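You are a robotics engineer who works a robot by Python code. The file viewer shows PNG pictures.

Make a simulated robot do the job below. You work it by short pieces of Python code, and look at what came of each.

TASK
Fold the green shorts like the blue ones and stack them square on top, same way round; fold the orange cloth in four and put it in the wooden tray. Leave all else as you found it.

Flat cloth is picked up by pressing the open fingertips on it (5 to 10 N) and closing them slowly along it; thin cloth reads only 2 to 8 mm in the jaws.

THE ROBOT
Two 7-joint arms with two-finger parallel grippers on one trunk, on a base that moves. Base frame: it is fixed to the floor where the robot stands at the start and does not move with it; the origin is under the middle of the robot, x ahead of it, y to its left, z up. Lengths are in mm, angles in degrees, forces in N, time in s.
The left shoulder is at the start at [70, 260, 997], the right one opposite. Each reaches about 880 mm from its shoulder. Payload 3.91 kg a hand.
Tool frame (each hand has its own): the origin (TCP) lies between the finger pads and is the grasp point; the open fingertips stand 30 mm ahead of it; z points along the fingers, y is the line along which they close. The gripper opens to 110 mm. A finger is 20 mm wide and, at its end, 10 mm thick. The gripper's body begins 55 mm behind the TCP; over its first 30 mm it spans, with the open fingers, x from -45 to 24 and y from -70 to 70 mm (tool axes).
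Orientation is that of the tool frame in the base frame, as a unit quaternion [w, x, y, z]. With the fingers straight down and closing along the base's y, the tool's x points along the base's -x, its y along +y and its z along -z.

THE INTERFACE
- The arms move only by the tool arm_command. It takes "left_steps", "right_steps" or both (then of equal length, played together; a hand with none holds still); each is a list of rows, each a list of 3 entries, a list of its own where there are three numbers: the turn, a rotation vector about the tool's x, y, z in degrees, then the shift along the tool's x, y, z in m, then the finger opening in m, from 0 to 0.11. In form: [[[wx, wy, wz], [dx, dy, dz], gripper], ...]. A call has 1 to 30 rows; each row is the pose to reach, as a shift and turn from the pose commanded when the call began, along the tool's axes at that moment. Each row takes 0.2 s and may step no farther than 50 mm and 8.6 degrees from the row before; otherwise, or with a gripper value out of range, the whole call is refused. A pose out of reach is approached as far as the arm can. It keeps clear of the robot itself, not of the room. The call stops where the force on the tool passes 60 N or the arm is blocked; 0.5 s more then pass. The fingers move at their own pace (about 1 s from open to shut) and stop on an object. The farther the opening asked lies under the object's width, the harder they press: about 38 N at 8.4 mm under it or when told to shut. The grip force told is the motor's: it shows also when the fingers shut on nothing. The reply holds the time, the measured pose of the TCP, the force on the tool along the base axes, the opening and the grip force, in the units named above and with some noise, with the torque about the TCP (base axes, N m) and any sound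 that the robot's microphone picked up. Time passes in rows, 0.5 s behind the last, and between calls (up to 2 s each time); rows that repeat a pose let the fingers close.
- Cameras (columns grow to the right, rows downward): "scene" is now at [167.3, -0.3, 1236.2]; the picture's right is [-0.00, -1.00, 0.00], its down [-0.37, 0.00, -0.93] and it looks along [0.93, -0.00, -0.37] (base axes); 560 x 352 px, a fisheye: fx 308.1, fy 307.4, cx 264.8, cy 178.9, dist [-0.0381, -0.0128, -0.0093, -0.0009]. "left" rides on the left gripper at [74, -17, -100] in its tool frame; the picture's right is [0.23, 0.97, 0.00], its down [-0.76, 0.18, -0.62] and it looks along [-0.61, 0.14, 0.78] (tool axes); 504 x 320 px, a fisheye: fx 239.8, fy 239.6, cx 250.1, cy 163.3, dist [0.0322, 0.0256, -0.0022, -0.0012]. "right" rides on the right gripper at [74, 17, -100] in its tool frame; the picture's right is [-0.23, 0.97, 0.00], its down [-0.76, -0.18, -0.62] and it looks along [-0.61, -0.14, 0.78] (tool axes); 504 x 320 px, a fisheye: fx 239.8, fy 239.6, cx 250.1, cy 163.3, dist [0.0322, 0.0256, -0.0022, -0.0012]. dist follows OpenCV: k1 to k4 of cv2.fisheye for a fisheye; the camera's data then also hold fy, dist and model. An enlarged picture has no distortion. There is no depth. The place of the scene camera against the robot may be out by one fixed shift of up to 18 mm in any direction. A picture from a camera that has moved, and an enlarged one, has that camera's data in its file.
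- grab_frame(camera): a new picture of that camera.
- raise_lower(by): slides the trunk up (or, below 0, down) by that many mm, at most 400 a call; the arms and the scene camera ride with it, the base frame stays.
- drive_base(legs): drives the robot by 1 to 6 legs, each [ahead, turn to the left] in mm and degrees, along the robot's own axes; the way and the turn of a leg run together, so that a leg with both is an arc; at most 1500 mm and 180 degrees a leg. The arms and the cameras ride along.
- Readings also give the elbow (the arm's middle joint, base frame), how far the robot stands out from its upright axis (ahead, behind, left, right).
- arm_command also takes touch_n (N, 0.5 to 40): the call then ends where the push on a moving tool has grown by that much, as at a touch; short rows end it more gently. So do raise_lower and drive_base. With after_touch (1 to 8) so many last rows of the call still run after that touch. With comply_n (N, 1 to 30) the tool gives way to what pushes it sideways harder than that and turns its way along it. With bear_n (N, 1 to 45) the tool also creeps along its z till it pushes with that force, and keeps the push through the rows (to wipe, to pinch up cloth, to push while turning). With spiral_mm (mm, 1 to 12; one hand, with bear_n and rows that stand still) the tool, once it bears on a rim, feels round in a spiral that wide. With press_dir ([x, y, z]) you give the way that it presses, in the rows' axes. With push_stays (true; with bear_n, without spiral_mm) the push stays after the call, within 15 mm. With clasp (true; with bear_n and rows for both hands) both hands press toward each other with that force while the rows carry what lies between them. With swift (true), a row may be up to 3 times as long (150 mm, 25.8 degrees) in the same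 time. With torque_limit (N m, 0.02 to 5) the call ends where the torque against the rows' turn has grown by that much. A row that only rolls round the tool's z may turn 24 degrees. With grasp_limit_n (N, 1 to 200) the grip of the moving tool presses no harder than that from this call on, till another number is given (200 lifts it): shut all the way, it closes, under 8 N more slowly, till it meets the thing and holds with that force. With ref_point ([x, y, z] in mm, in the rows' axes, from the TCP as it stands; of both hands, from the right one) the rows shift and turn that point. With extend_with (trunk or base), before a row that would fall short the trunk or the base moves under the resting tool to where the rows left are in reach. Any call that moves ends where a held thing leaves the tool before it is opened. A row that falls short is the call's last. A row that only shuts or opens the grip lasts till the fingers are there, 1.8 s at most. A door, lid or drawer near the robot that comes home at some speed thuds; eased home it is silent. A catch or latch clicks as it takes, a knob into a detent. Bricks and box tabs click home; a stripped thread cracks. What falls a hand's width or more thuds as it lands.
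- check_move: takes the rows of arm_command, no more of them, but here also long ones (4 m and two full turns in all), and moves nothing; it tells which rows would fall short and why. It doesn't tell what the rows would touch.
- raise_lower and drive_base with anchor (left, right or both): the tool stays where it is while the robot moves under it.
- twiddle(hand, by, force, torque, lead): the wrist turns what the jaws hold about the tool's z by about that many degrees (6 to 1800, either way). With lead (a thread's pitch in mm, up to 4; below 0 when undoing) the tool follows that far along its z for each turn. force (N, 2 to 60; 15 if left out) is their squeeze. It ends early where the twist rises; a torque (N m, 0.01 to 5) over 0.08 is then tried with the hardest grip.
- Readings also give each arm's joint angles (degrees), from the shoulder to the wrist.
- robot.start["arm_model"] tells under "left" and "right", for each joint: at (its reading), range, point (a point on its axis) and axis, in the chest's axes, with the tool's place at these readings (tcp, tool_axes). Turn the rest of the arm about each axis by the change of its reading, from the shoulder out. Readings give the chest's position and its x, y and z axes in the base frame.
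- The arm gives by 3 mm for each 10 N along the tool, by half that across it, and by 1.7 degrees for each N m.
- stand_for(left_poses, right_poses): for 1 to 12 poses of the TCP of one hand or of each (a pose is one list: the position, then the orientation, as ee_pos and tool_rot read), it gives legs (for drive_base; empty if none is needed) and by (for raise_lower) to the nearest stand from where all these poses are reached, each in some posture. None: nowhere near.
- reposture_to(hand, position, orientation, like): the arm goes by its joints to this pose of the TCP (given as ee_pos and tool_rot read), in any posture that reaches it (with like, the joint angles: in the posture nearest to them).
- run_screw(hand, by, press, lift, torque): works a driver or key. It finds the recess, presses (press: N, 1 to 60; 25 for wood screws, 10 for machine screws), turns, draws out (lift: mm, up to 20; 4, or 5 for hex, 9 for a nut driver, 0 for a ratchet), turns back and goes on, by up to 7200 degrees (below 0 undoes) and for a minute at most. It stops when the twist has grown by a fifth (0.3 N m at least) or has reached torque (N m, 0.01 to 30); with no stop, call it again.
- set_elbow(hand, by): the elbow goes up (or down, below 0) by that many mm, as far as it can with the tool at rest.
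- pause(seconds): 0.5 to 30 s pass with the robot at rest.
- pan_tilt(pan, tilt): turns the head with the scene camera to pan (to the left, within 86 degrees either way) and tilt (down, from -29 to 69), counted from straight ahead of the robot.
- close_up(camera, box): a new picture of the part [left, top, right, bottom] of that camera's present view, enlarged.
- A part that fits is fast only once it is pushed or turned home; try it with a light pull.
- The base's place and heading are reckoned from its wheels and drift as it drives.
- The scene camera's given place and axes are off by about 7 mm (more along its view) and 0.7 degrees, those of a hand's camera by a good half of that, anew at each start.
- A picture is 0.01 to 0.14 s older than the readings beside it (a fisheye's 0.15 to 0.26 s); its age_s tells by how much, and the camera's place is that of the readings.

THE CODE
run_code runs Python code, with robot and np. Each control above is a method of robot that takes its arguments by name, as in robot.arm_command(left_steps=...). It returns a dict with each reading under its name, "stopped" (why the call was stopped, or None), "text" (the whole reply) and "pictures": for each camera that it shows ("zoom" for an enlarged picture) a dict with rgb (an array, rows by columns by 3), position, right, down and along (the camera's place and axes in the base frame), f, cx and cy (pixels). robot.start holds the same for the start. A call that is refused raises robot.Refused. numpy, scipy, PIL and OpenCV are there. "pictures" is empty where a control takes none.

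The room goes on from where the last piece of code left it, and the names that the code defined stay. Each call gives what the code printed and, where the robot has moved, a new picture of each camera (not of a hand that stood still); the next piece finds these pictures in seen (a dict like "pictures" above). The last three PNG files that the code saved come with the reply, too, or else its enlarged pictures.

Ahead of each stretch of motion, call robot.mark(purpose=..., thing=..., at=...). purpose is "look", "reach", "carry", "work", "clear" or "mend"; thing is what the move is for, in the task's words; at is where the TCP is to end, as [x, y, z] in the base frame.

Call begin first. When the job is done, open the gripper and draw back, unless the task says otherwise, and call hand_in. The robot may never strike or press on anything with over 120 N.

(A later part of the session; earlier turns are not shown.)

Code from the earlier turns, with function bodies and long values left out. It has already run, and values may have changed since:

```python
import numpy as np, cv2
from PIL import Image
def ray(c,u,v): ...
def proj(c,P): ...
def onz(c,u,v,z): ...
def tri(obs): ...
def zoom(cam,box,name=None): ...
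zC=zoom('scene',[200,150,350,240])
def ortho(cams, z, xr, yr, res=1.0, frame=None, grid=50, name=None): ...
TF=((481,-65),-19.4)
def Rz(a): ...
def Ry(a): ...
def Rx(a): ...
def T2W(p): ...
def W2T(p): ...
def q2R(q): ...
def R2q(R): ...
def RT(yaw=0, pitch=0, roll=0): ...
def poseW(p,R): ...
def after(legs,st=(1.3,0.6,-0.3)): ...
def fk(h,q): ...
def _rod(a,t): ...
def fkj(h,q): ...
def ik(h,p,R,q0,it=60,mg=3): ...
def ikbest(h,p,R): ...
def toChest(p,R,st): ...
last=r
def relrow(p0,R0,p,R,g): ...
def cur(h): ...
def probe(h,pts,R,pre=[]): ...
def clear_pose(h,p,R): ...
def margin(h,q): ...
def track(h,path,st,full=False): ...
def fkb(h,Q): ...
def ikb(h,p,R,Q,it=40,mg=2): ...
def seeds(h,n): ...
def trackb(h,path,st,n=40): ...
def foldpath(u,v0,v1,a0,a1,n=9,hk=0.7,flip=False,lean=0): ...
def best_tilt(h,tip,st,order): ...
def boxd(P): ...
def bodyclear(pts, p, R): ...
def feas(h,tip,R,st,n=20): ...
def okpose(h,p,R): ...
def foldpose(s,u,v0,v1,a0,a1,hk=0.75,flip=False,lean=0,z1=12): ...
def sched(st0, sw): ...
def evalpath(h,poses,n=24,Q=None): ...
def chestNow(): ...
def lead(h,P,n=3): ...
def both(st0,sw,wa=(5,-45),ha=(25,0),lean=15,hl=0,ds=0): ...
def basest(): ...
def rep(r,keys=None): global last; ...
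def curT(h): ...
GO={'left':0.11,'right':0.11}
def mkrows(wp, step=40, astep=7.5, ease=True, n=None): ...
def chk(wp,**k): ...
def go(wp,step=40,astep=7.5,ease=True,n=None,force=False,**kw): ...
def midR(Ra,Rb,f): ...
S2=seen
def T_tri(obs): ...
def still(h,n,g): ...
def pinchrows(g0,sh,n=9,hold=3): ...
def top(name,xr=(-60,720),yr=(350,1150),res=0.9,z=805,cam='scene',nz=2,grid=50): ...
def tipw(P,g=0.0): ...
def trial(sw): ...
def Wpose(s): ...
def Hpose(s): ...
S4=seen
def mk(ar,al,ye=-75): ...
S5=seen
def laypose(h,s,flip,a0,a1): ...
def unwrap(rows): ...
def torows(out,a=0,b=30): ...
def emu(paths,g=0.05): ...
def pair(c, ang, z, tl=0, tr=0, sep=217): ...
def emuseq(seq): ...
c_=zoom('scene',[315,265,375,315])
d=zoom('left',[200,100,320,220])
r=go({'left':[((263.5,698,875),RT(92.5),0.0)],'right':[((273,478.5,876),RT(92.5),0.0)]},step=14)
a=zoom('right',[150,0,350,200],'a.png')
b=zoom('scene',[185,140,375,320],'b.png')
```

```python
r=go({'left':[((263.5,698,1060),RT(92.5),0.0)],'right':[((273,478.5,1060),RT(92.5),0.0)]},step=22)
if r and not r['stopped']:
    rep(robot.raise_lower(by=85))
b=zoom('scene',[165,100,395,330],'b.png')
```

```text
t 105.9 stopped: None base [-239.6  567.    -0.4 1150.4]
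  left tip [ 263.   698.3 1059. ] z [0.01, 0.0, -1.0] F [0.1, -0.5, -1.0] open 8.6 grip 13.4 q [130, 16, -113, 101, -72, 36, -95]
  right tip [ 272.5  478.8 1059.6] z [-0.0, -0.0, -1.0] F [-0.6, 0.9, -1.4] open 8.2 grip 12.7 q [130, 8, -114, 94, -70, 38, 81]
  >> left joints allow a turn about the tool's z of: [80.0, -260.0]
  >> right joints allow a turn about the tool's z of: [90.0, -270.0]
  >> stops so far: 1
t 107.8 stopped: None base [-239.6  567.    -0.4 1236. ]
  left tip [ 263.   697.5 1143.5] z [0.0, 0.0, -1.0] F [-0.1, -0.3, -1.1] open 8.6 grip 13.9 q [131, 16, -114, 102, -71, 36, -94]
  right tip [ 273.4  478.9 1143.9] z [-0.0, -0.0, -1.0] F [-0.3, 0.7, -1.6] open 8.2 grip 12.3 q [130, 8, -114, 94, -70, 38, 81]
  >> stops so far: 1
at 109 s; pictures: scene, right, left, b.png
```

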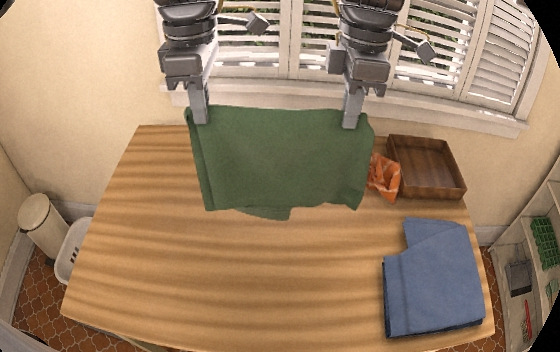

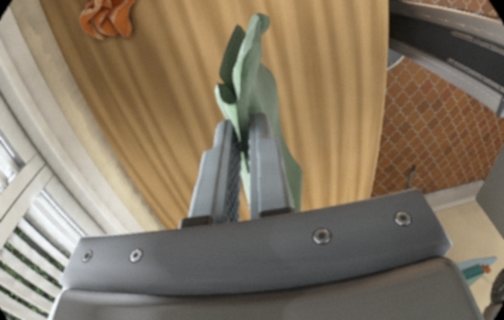

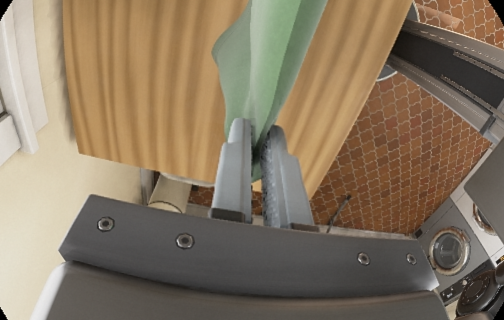

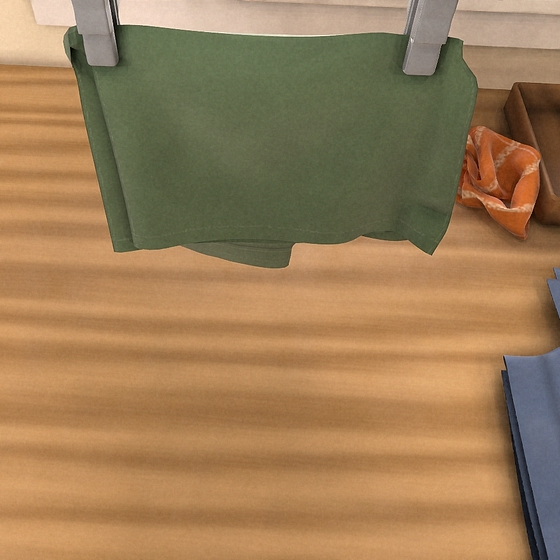

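```python
print(last['stands out'],last['left_elbow'],last['right_elbow'])
o=ortho([S2['left'],S5['left'],S4['left'],seen['left']],0,(-2200,400),(-1300,2300),4,frame=TF,grid=200,name='a.png')
o=ortho([S2['left']],0,(-2200,400),(-1300,2300),4,frame=TF,grid=200,name='b.png')
```

```text
[570.0, 280.0, 410.0, 360.0] [896.0, 746.0, 1469.0] [694.0, 152.0, 1469.0]
at 109 s; pictures: a.png, b.png
```

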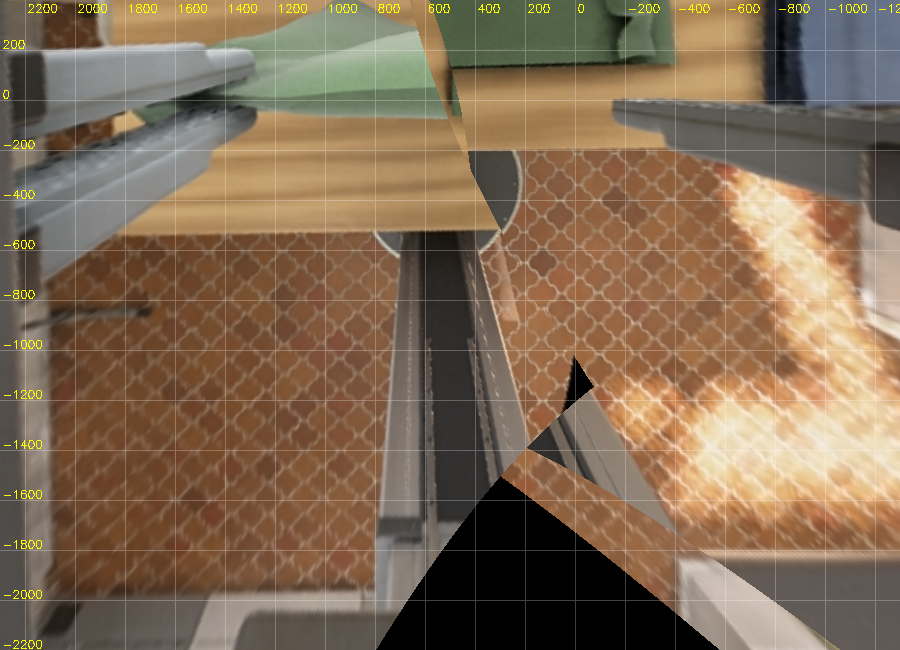

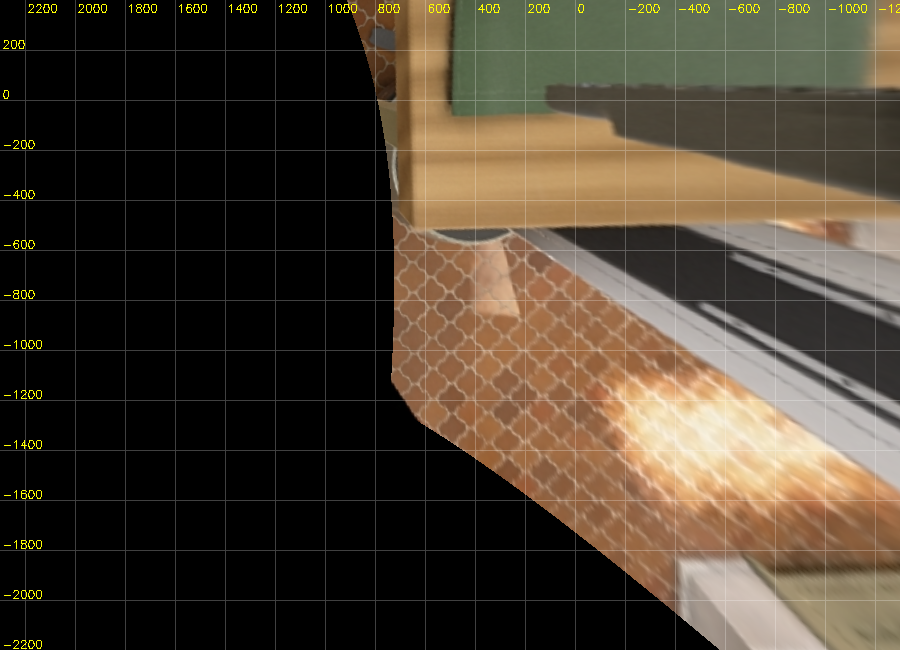

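```python
def legs_to(u,v,hd,rev=False):
    u0,v0,h0,_=basest();d=np.hypot(u-u0,v-v0);b=np.degrees(np.arctan2(v-v0,u-u0))
    if rev:b+=180;d=-d
    w=lambda a:(a+180)%360-180
    return [[0,float(w(b-h0))],[float(d),0],[0,float(w(hd-b))]]
L=legs_to(-330,-105,25,rev=True);print(L)
r=robot.drive_base(legs=L);rep(r)
```

```text
[[0, 82.74156709029717], [-678.041559743565, 0], [0, -57.34156709029719]]
t 119.7 stopped: None base [-321.5 -109.2   25.9 1236. ]
  left tip [  69.7  235.9 1143.7] z [0.0, 0.0, -1.0] F [0.0, -0.4, -1.3] open 7.8 grip 10.4 q [131, 16, -114, 102, -71, 36, -94]
  right tip [ 174.7   43.8 1144.1] z [-0.0, -0.0, -1.0] F [-0.6, 0.5, -1.5] open 6.6 grip 7.4 q [130, 8, -114, 94, -70, 38, 82]
  >> stops so far: 1
at 120 s; pictures: scene, right, left
```

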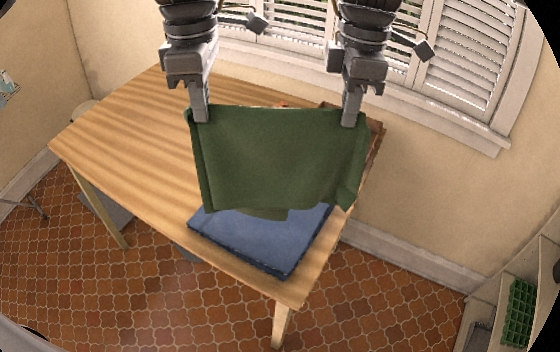

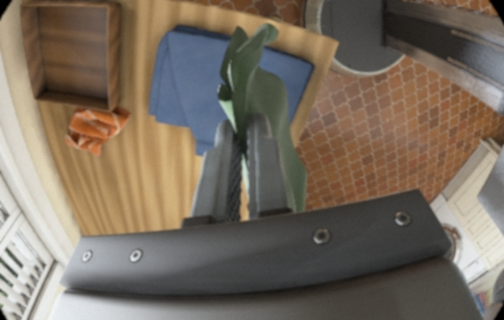

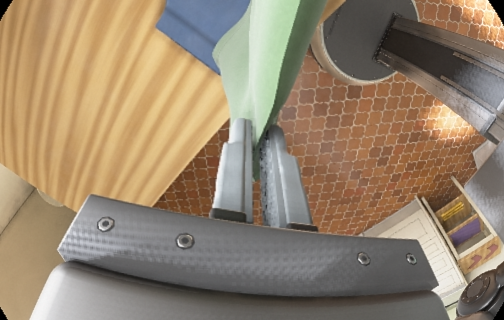

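```python
S6=seen
b=zoom('scene',[165,95,395,300],'b.png')
a=zoom('right',[135,0,335,200],'a.png')
o1=ortho([S6['right'],a],830,(-20,400),(0,400),0.8,frame=TF)
o2=ortho([S6['scene'],b],830,(-20,400),(0,400),0.8,frame=TF)
o3=ortho([S6['left']],830,(-20,400),(0,400),0.8,frame=TF)
Image.fromarray(np.hstack([o1,o2,o3])).save('c.png')
```

```text
at 122 s; pictures: b.png, a.png, c.png
```

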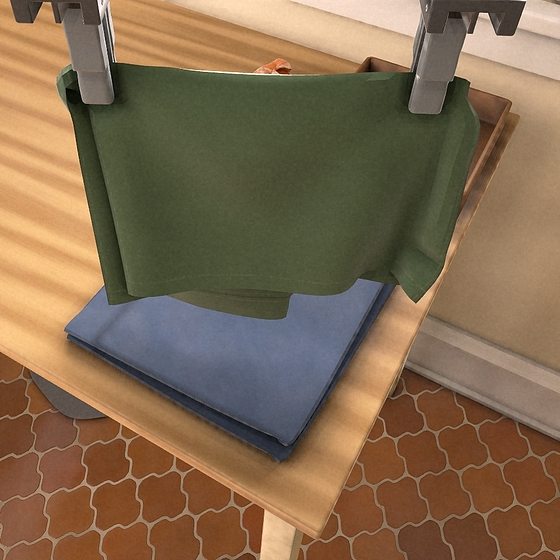

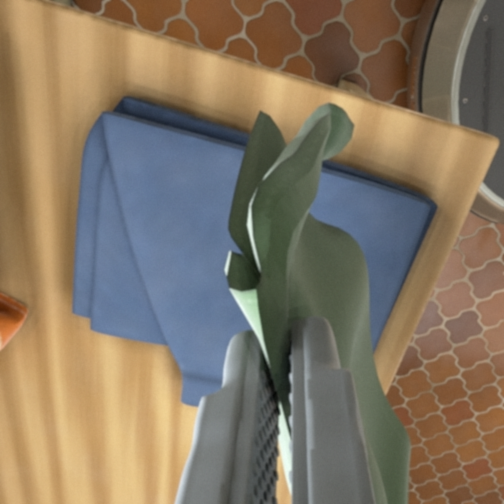

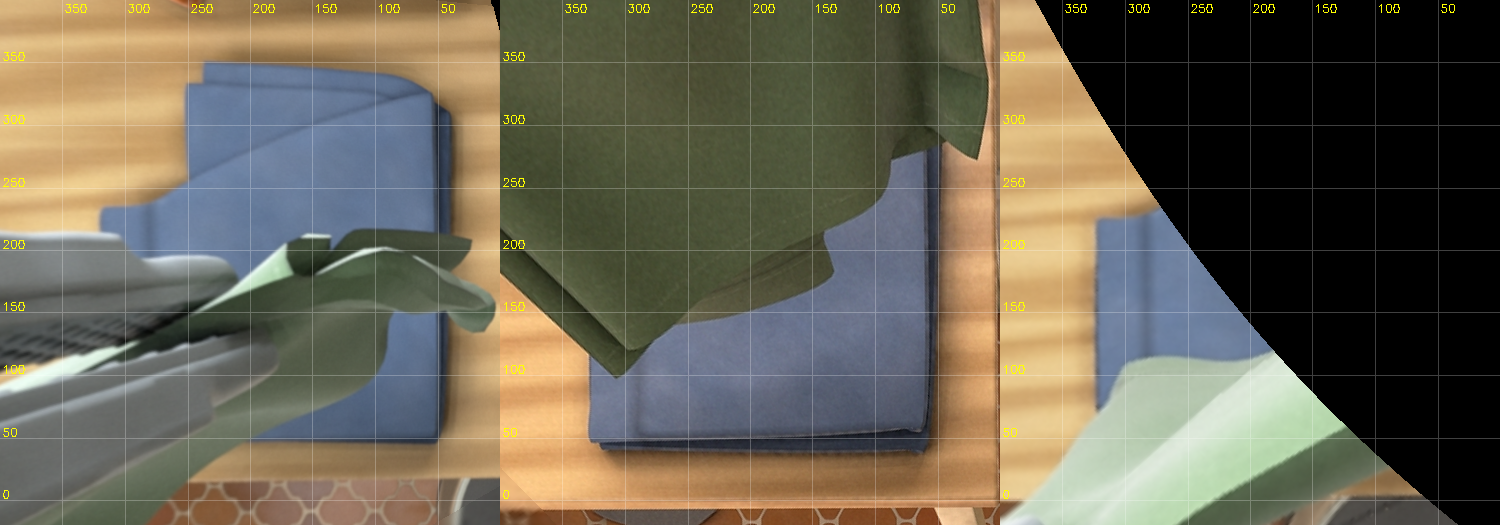

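```python
SEP=float(np.linalg.norm(curT('left')[0]-curT('right')[0]))+2;print(SEP)
def pw(pr,g=0.0): return {h:(pr[h][0],pr[h][1],g) for h in pr}
def join(ps): return {h:[p[h] for p in ps] for h in ps[0]}
UC=73+SEP/2
A_=[pw(pair((150,225),50,1140,0,12,SEP)),pw(pair((175,320),75,1130,0,28,SEP)),pw(pair((UC,358),90,1108,0,42,SEP))]
B_=[pw(pair((UC,338),90,1081,0,43,SEP)),pw(pair((UC,260),90,1008,6,45,SEP)),pw(pair((UC,180),90,933,12,45,SEP)),pw(pair((UC,108),90,866,18,45,SEP)),pw(pair((UC,80),90,848,20,45,SEP))]
print(chk(join(A_+B_),step=30))
```

```text
221.01228867908912
(27, 'every row is in reach')
at 122 s; pictures: scene
```

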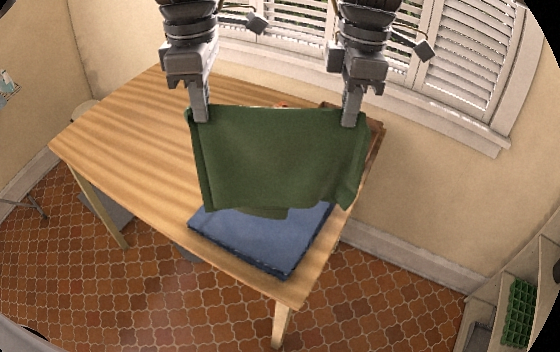

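```python
r=go(join(A_),step=28,astep=6)
b=zoom('scene',[120,70,360,310],'b.png')
```

```text
t 126.0 stopped: None base [-321.5 -109.2   25.9 1235.4]
  left tip [  72.9  357.5 1108. ] z [0.0, 0.0, -1.0] F [1.5, -0.6, -1.1] open 7.8 grip 9.3 q [128, 24, -124, 93, -71, 33, -52]
  right tip [ 294.5  356.9 1108.2] z [-0.0, 0.67, -0.74] F [-2.0, 0.7, -1.5] open 6.2 grip 6.2 q [103, -17, -130, 25, -22, 46, 21]
  >> left joints allow a turn about the tool's z of: [130.0, -220.0]
  >> right joints allow a turn about the tool's z of: [160.0, -210.0]
  >> stops so far: 1
at 127 s; pictures: scene, right, left, b.png
```

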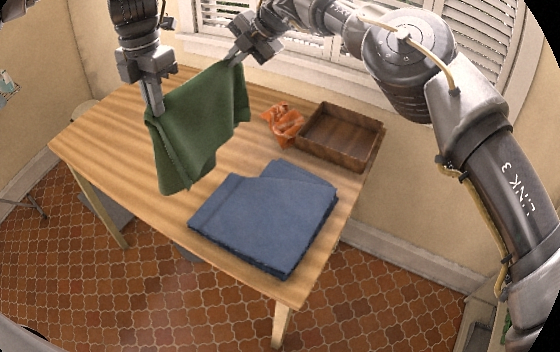

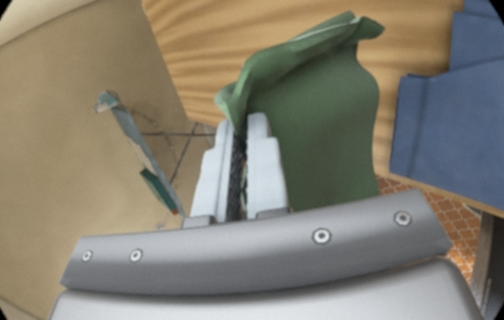

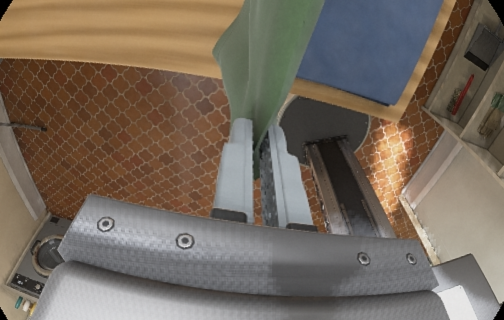

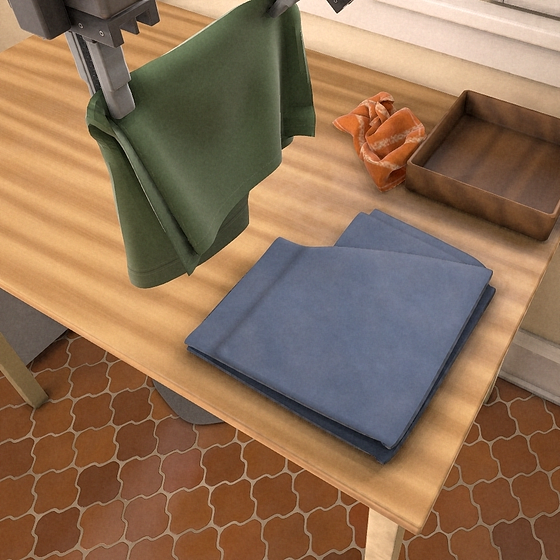

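```python
def onv(c,u,v,vv):
    p=W2T(c['position']);d=Rz(-TF[1])@ray(c,u,v);return p+d*(vv-p[1])/d[1]
a=zoom('right',[200,0,420,220],'a.png')
for vv in (340,360,380):
    print(vv,'waist near',onv(b,133,287,vv),'hem inner',onv(b,189,276,vv),'waist far',onv(b,249,222,vv),'hem outer',onv(b,315,136,vv))
for nm,uv in (('waist near',(186,342)),('waist far',(279,238)),('crease far',(492,270)),('crease near',(392,447))):
    print(nm,W2T(onz(b,*uv,830)))
```

```text
340 waist near [ 20.9 340.  951.7] hem inner [ 89.3 340.  897.6] waist far [198.8 340.  888.2] hem outer [351.3 340.  919.3]
360 waist near [ 32.5 360.  926.3] hem inner [104.5 360.  869.3] waist far [219.9 360.  859.4] hem outer [380.5 360.  892.1]
380 waist near [ 44.  380.  900.9] hem inner [119.8 380.  841. ] waist far [241.  380.  830.6] hem outer [409.8 380.  865. ]
waist near [ 47.9 325.7 830. ]
waist far [237.9 328.  830. ]
crease far [331.4  63.2 830. ]
crease near [ 58.2  62.4 830. ]
at 127 s; pictures: a.png
```

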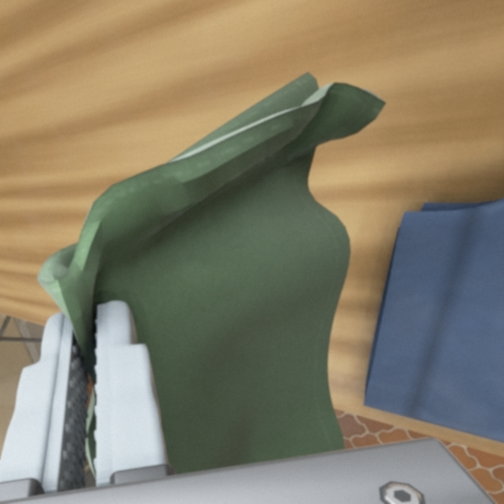

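```python
SEP-=1
B_=[pw(pair((UC,342),90,1065,0,44,SEP)),pw(pair((UC,305),90,1018,3,45,SEP)),pw(pair((UC,252),90,992,6,45,SEP)),pw(pair((UC,180),90,928,12,45,SEP)),pw(pair((UC,115),90,868,18,45,SEP)),pw(pair((UC,90),90,852,20,45,SEP))]
r=go(join(B_),step=20)
b=zoom('scene',[170,130,360,320],'b.png')
```

```text
t 132.3 stopped: None base [-321.5 -109.2   25.9 1238. ]
  left tip [ 74.1  90.5 851.6] z [-0.0, 0.34, -0.94] F [0.6, 0.6, 0.3] open 7.4 grip 9.2 q [98, -21, -125, 91, -72, 5, -6]
  right tip [293.7  90.3 852.2] z [-0.0, 0.71, -0.7] F [-0.7, 0.6, -0.9] open 6.2 grip 6.1 q [86, 29, -123, 84, -10, 5, -6]
  >> left joints allow a turn about the tool's z of: [160.0, -180.0]
  >> right joints allow a turn about the tool's z of: [220.0, -180.0]
  >> stops so far: 1
at 132 s; pictures: scene, right, left, b.png
```

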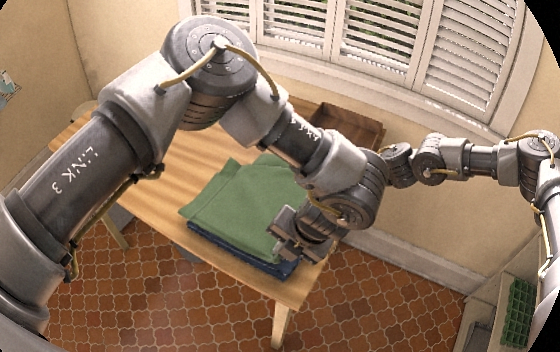

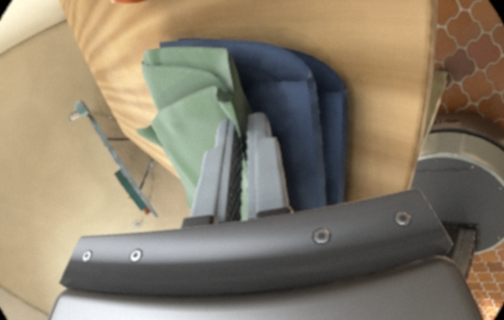

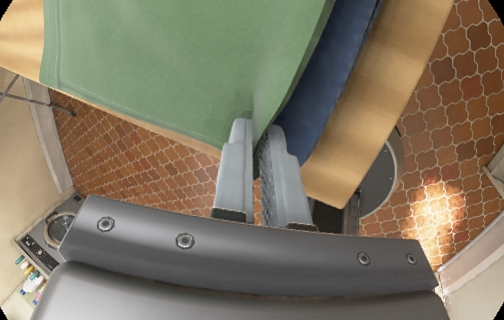

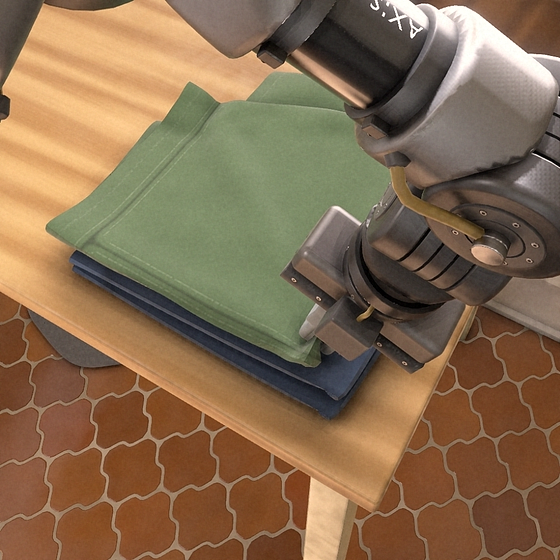

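```python
o=ortho([seen['scene'],b],842,(-20,400),(0,400),0.7,frame=TF)
o2=ortho([seen['scene'],b],830,(-20,400),(0,400),0.7,frame=TF)
Image.fromarray(np.hstack([o,o2])).save('c.png')
a=zoom('right',[120,20,360,260]);d=zoom('left',[20,0,400,230])
Image.fromarray(np.hstack([a['rgb'],d['rgb']])).save('a.png')
```

```text
at 132 s; pictures: c.png, a.png
```

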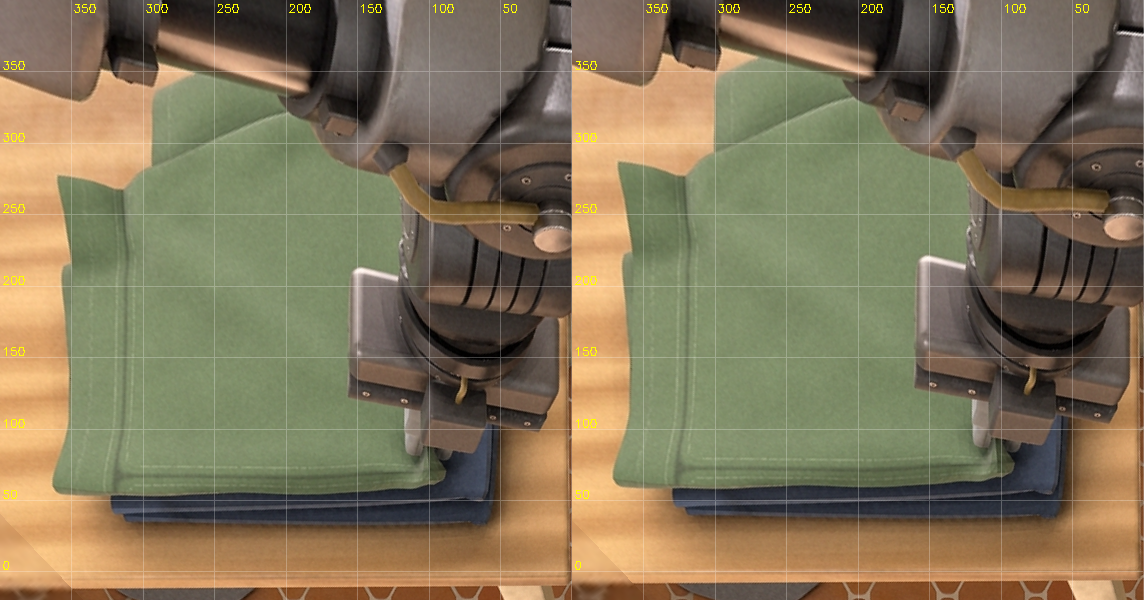

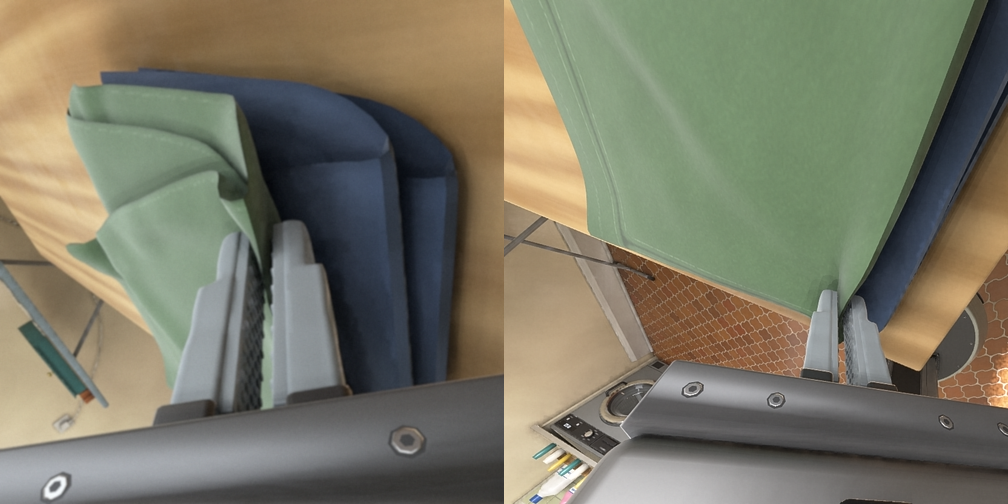

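```python
r=go(join([pw(pair((UC-2,63),90,847,20,45,SEP))]),step=7)
b=zoom('scene',[170,130,360,320],'b.png')
o=ortho([seen['scene'],b],842,(-20,400),(0,400),0.7,frame=TF,name='c.png')
```

```text
t 133.9 stopped: None base [-321.4 -109.2   25.9 1235.7]
  left tip [ 71.8  63.4 847.7] z [-0.0, 0.34, -0.94] F [1.2, 1.5, 0.8] open 7.8 grip 9.5 q [96, -24, -122, 88, -76, 5, -6]
  right tip [291.2  62.9 847.3] z [0.0, 0.71, -0.71] F [-0.3, 0.8, -0.5] open 6.2 grip 5.8 q [86, 33, -123, 88, -10, 4, -8]
  >> left joints allow a turn about the tool's z of: [160.0, -180.0]
  >> right joints allow a turn about the tool's z of: [200.0, -170.0]
  >> stops so far: 1
at 134 s; pictures: scene, right, left, b.png, c.png
```

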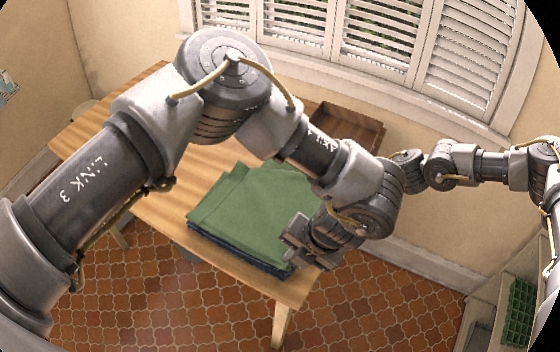

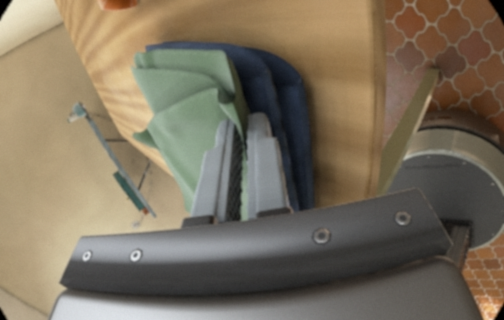

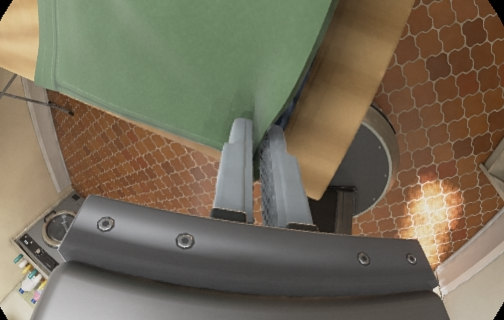

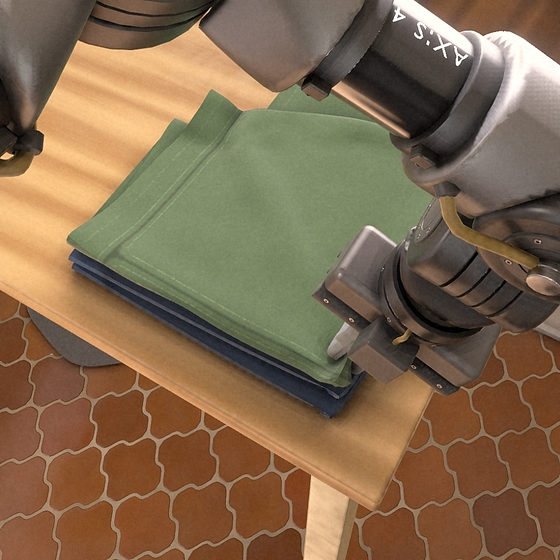

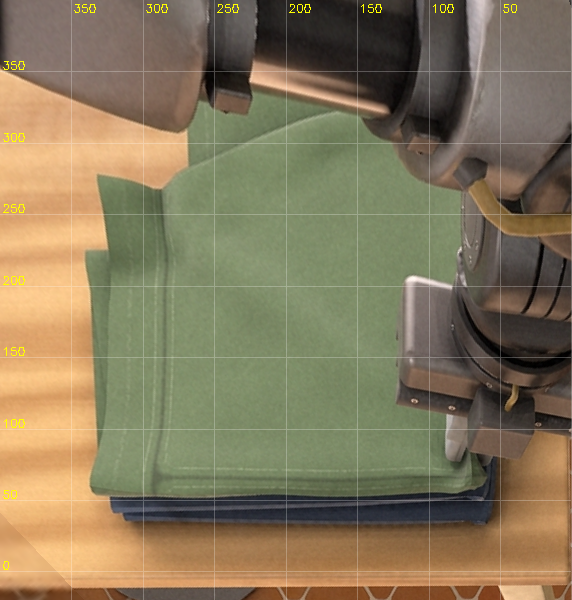

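```python
robot.mark(purpose='clear',thing='green shorts',at=[float(x) for x in T2W([60,120,1000])])
p0=pair((UC-2,60),90,848,20,45,SEP)
tl,Rl=p0['left'];tr,Rr=p0['right']
r=go({'left':[(tl,Rl,0.012),(tl+[0,-3,3],Rl,0.028)],'right':[(tr,Rr,0.012),(tr+[0,-3,2],Rr,0.028)]},n=5,ease=False)
if r and not r['stopped']:
    r=go({'left':[(tl+[0,-14,35],Rl,0.03),((30,130,960),Rx(5)@RT(180),0.04),((0,330,1010),RT(180),0.05)],
          'right':[(tr+[0,-35,28],Rr,0.03),((290,-50,930),Rx(38)@RT(180),0.04),((280,-70,1000),Rx(30)@RT(180),0.05)]},step=28)
b=zoom('scene',[170,130,360,320],'b.png')
o=ortho([seen['scene'],b],842,(-20,400),(0,400),0.7,frame=TF,name='c.png')
```

```text
t 135.2 stopped: None base [-321.5 -109.2   25.9 1238.9]
  left tip [ 70.9  55.7 850.6] z [0.0, 0.34, -0.94] F [0.2, -0.3, 0.2] open 27.7 grip 0.1 q [95, -24, -120, 87, -78, 4, -6]
  right tip [291.6  56.2 850.3] z [0.0, 0.71, -0.71] F [-0.8, 0.2, -0.9] open 28.5 grip 0.0 q [86, 34, -124, 88, -10, 4, -8]
  >> left joints allow a turn about the tool's z of: [160.0, -180.0]
  >> right joints allow a turn about the tool's z of: [200.0, -170.0]
  >> stops so far: 1
t 139.3 stopped: None base [-321.5 -109.2   25.9 1235.9]
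  left tip [   0.4  331.  1010.3] z [-0.0, 0.0, -1.0] F [0.4, 0.0, 0.3] open 49.5 grip 0.2 q [119, 34, -120, 116, -68, 16, -37]
  right tip [279.9 -69.3 999.7] z [0.0, 0.5, -0.87] F [-1.1, -0.2, -0.7] open 49.5 grip 0.0 q [113, 48, -123, 109, -40, 11, 0]
  >> left joints allow a turn about the tool's z of: [140.0, -210.0]
  >> right joints allow a turn about the tool's z of: [170.0, -170.0]
  >> stops so far: 1
at 139 s; pictures: scene, right, left, b.png, c.png
```

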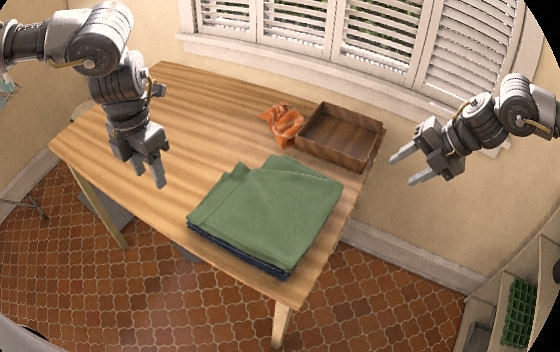

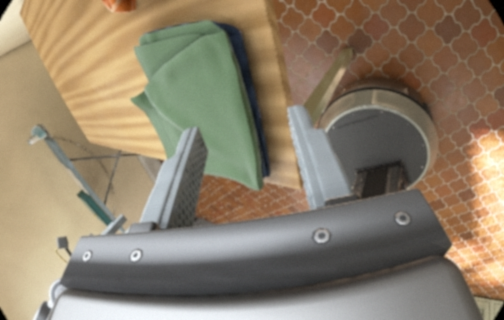

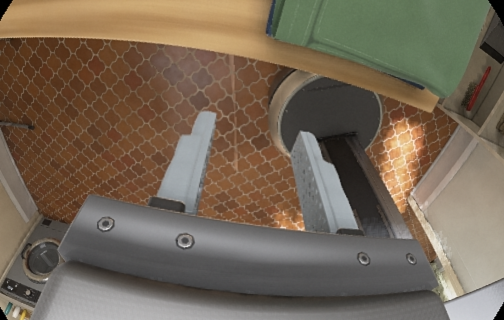

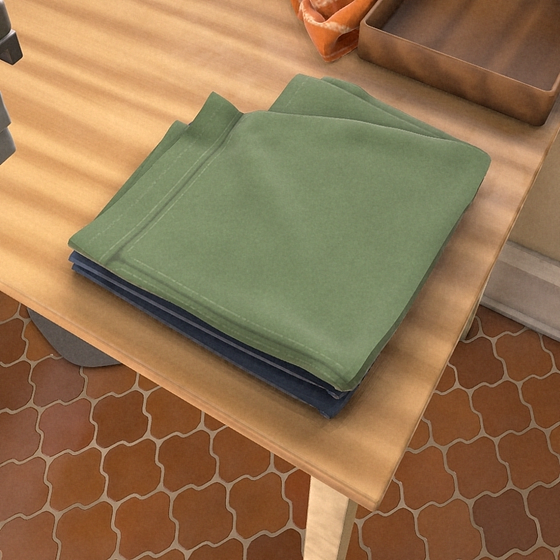

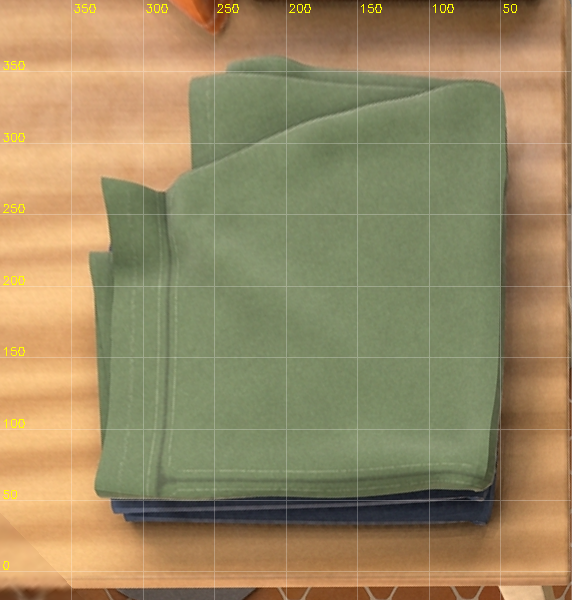

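```python
S7=seen
a=zoom('right',[115,5,285,175],'a.png')
b2=zoom('scene',[205,140,295,200],'b.png')
d=zoom('left',[255,0,475,120],'c.png')
```

```text
at 139 s; pictures: a.png, b.png, c.png
```

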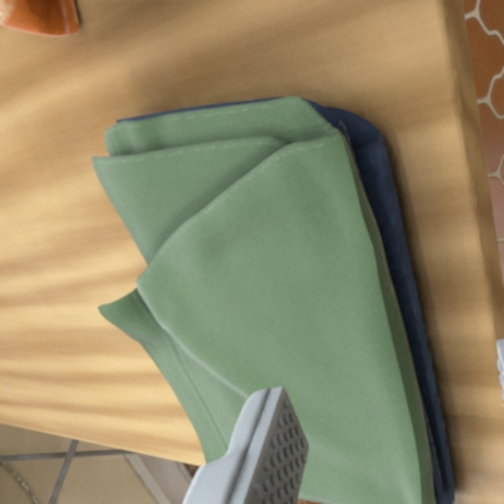

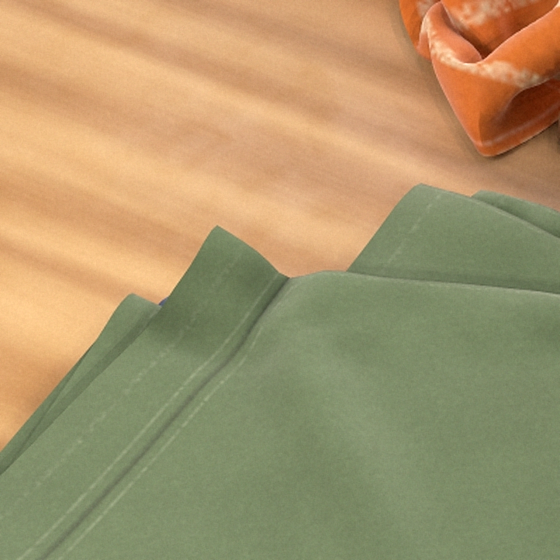

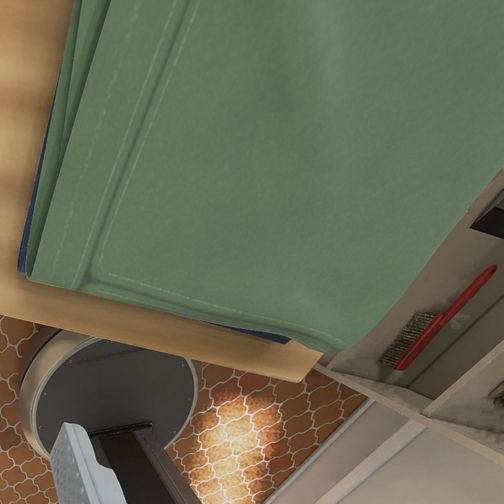

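```python
print('outer waist corner',T_tri([(a,99,307),(b2,217,226)]))
print('inner leg hem corner',T_tri([(a,93,158),(b2,419,184)]))
print('outer leg hem corner',T_tri([(a,106,130),(b2,481,191)]))
print('waist near',T_tri([(d,30,279),(b,68,241)]))
print('crease near',T_tri([(d,335,352),(b,346,390)]))
for z in (835,840):print('inner waist corner',W2T(onz(b2,132,294,z)))
print('blue waist far',W2T(onz(b2,162,301,830)))
```

```text
outer waist corner (array([244.1, 303.5, 876.3]), array([3.7, 3.7]))
inner leg hem corner (array([337.2, 260.9, 845.9]), array([3.1, 3.1]))
outer leg hem corner (array([349.9, 236.4, 843.4]), array([3., 3.]))
waist near (array([ 40.3, 313.1, 875.3]), array([1.5, 1.5]))
crease near (array([ 45.4,  55.8, 869.8]), array([2., 2.]))
inner waist corner [228.4 340.7 835. ]
inner waist corner [224.8 337.5 840. ]
blue waist far [235.2 330.3 830. ]
at 139 s; pictures: none, as the robot has not moved
```

```python
def afterT(legs):
    return after(legs,last['robot x, y, heading'])
L=[[0,62],[220,0],[410,-52],[0,-36]]
print(afterT(L))
robot.mark(purpose='reach',thing='orange cloth',at=[float(x) for x in T2W([490,410,835])])
r=robot.drive_base(legs=L);rep(r)
rep(robot.pan_tilt(pan=-12,tilt=45))
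```

```text
(array([-126.9,  460.1]), -0.09999999999999076)
t 148.2 stopped: None base [-131.   475.    -0.7 1235.9]
  left tip [ 351.2  719.9 1010.7] z [-0.0, 0.0, -1.0] F [0.1, -0.2, 0.2] open 49.5 grip 0.1 q [119, 34, -120, 116, -68, 16, -37]
  right tip [422.2 237.5 999.4] z [0.23, 0.45, -0.86] F [-0.8, 0.7, -0.4] open 49.5 grip 0.0 q [113, 48, -123, 109, -40, 11, 0]
  >> stops so far: 1
t 149.4 stopped: None base [-131.   475.    -0.7 1235.9]
  left tip [ 351.4  720.5 1010.5] z [-0.0, 0.0, -1.0] F [-0.1, -0.4, 0.0] open 49.5 grip 0.1 q [119, 34, -120, 116, -68, 16, -37]
  right tip [422.3 237.9 999.6] z [0.23, 0.45, -0.86] F [-0.7, 0.3, -0.7] open 49.5 grip 0.0 q [113, 48, -123, 109, -40, 11, 0]
  >> stops so far: 1
at 149 s; pictures: scene, right, left
```

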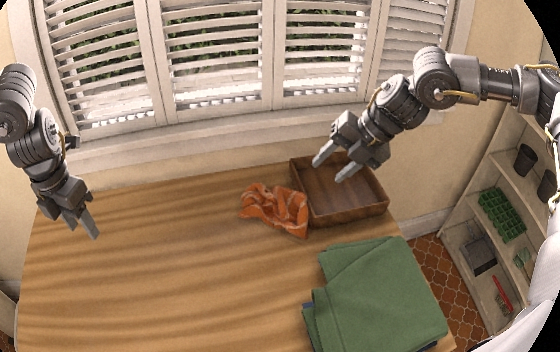

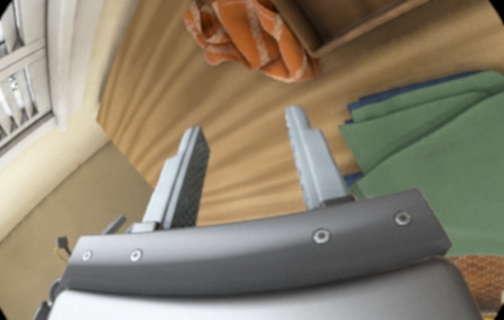

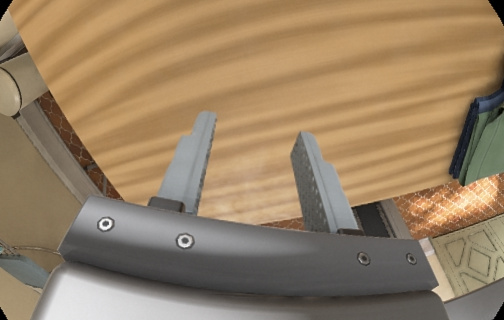

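```python
S8=seen
zo=zoom('scene',[232,168,316,252],'a.png')
zr=zoom('right',[175,0,335,110],'b.png')
zt=zoom('scene',[280,135,400,255])
zp=zoom('scene',[290,215,460,352])
o=ortho([S8['scene'],zp,zt,zo],803,(0,700),(-20,520),0.8,frame=TF,name='c.png')
```

```text
at 149 s; pictures: a.png, b.png, c.png
```

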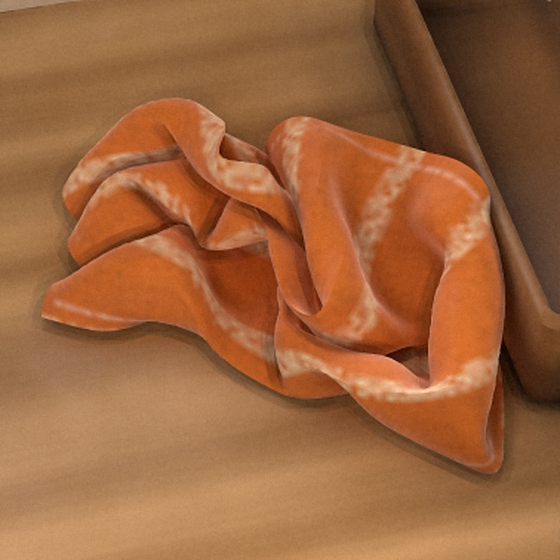

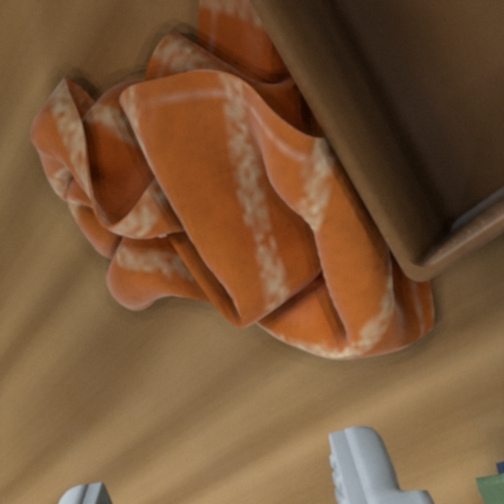

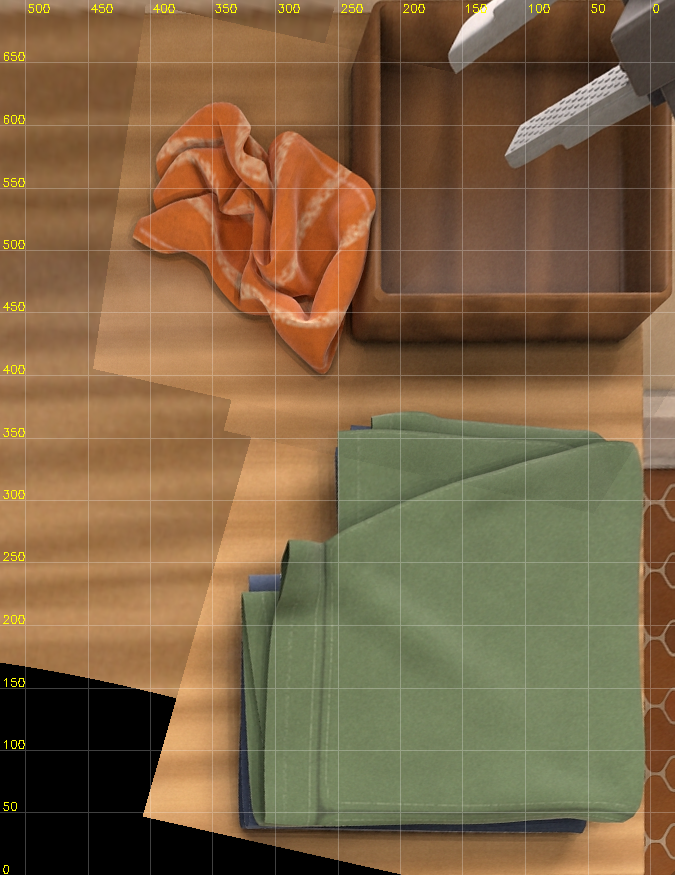

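```python
z1=zoom('scene',[232,178,280,226]);z2=zoom('scene',[270,196,318,244]);z3=zoom('scene',[262,172,310,220])
Image.fromarray(np.hstack([z1['rgb'],z2['rgb'],z3['rgb']])).save('a.png')
def crop(c,box,s):
    im=c['rgb'][box[1]:box[3],box[0]:box[2]];return cv2.resize(im,None,fx=s,fy=s,interpolation=cv2.INTER_CUBIC)
Image.fromarray(np.hstack([crop(zC,[50,180,250,360],3),crop(b,[280,0,400,70],540/70)[:540]])).save('b.png')
z4=zoom('right',[225,0,290,50]);z5=zoom('right',[270,30,330,90]);z6=zoom('right',[178,10,248,80])
Image.fromarray(np.hstack([z6['rgb'],z4['rgb'],z5['rgb']])).save('c.png')
```

```text
at 149 s; pictures: a.png, b.png, c.png
```

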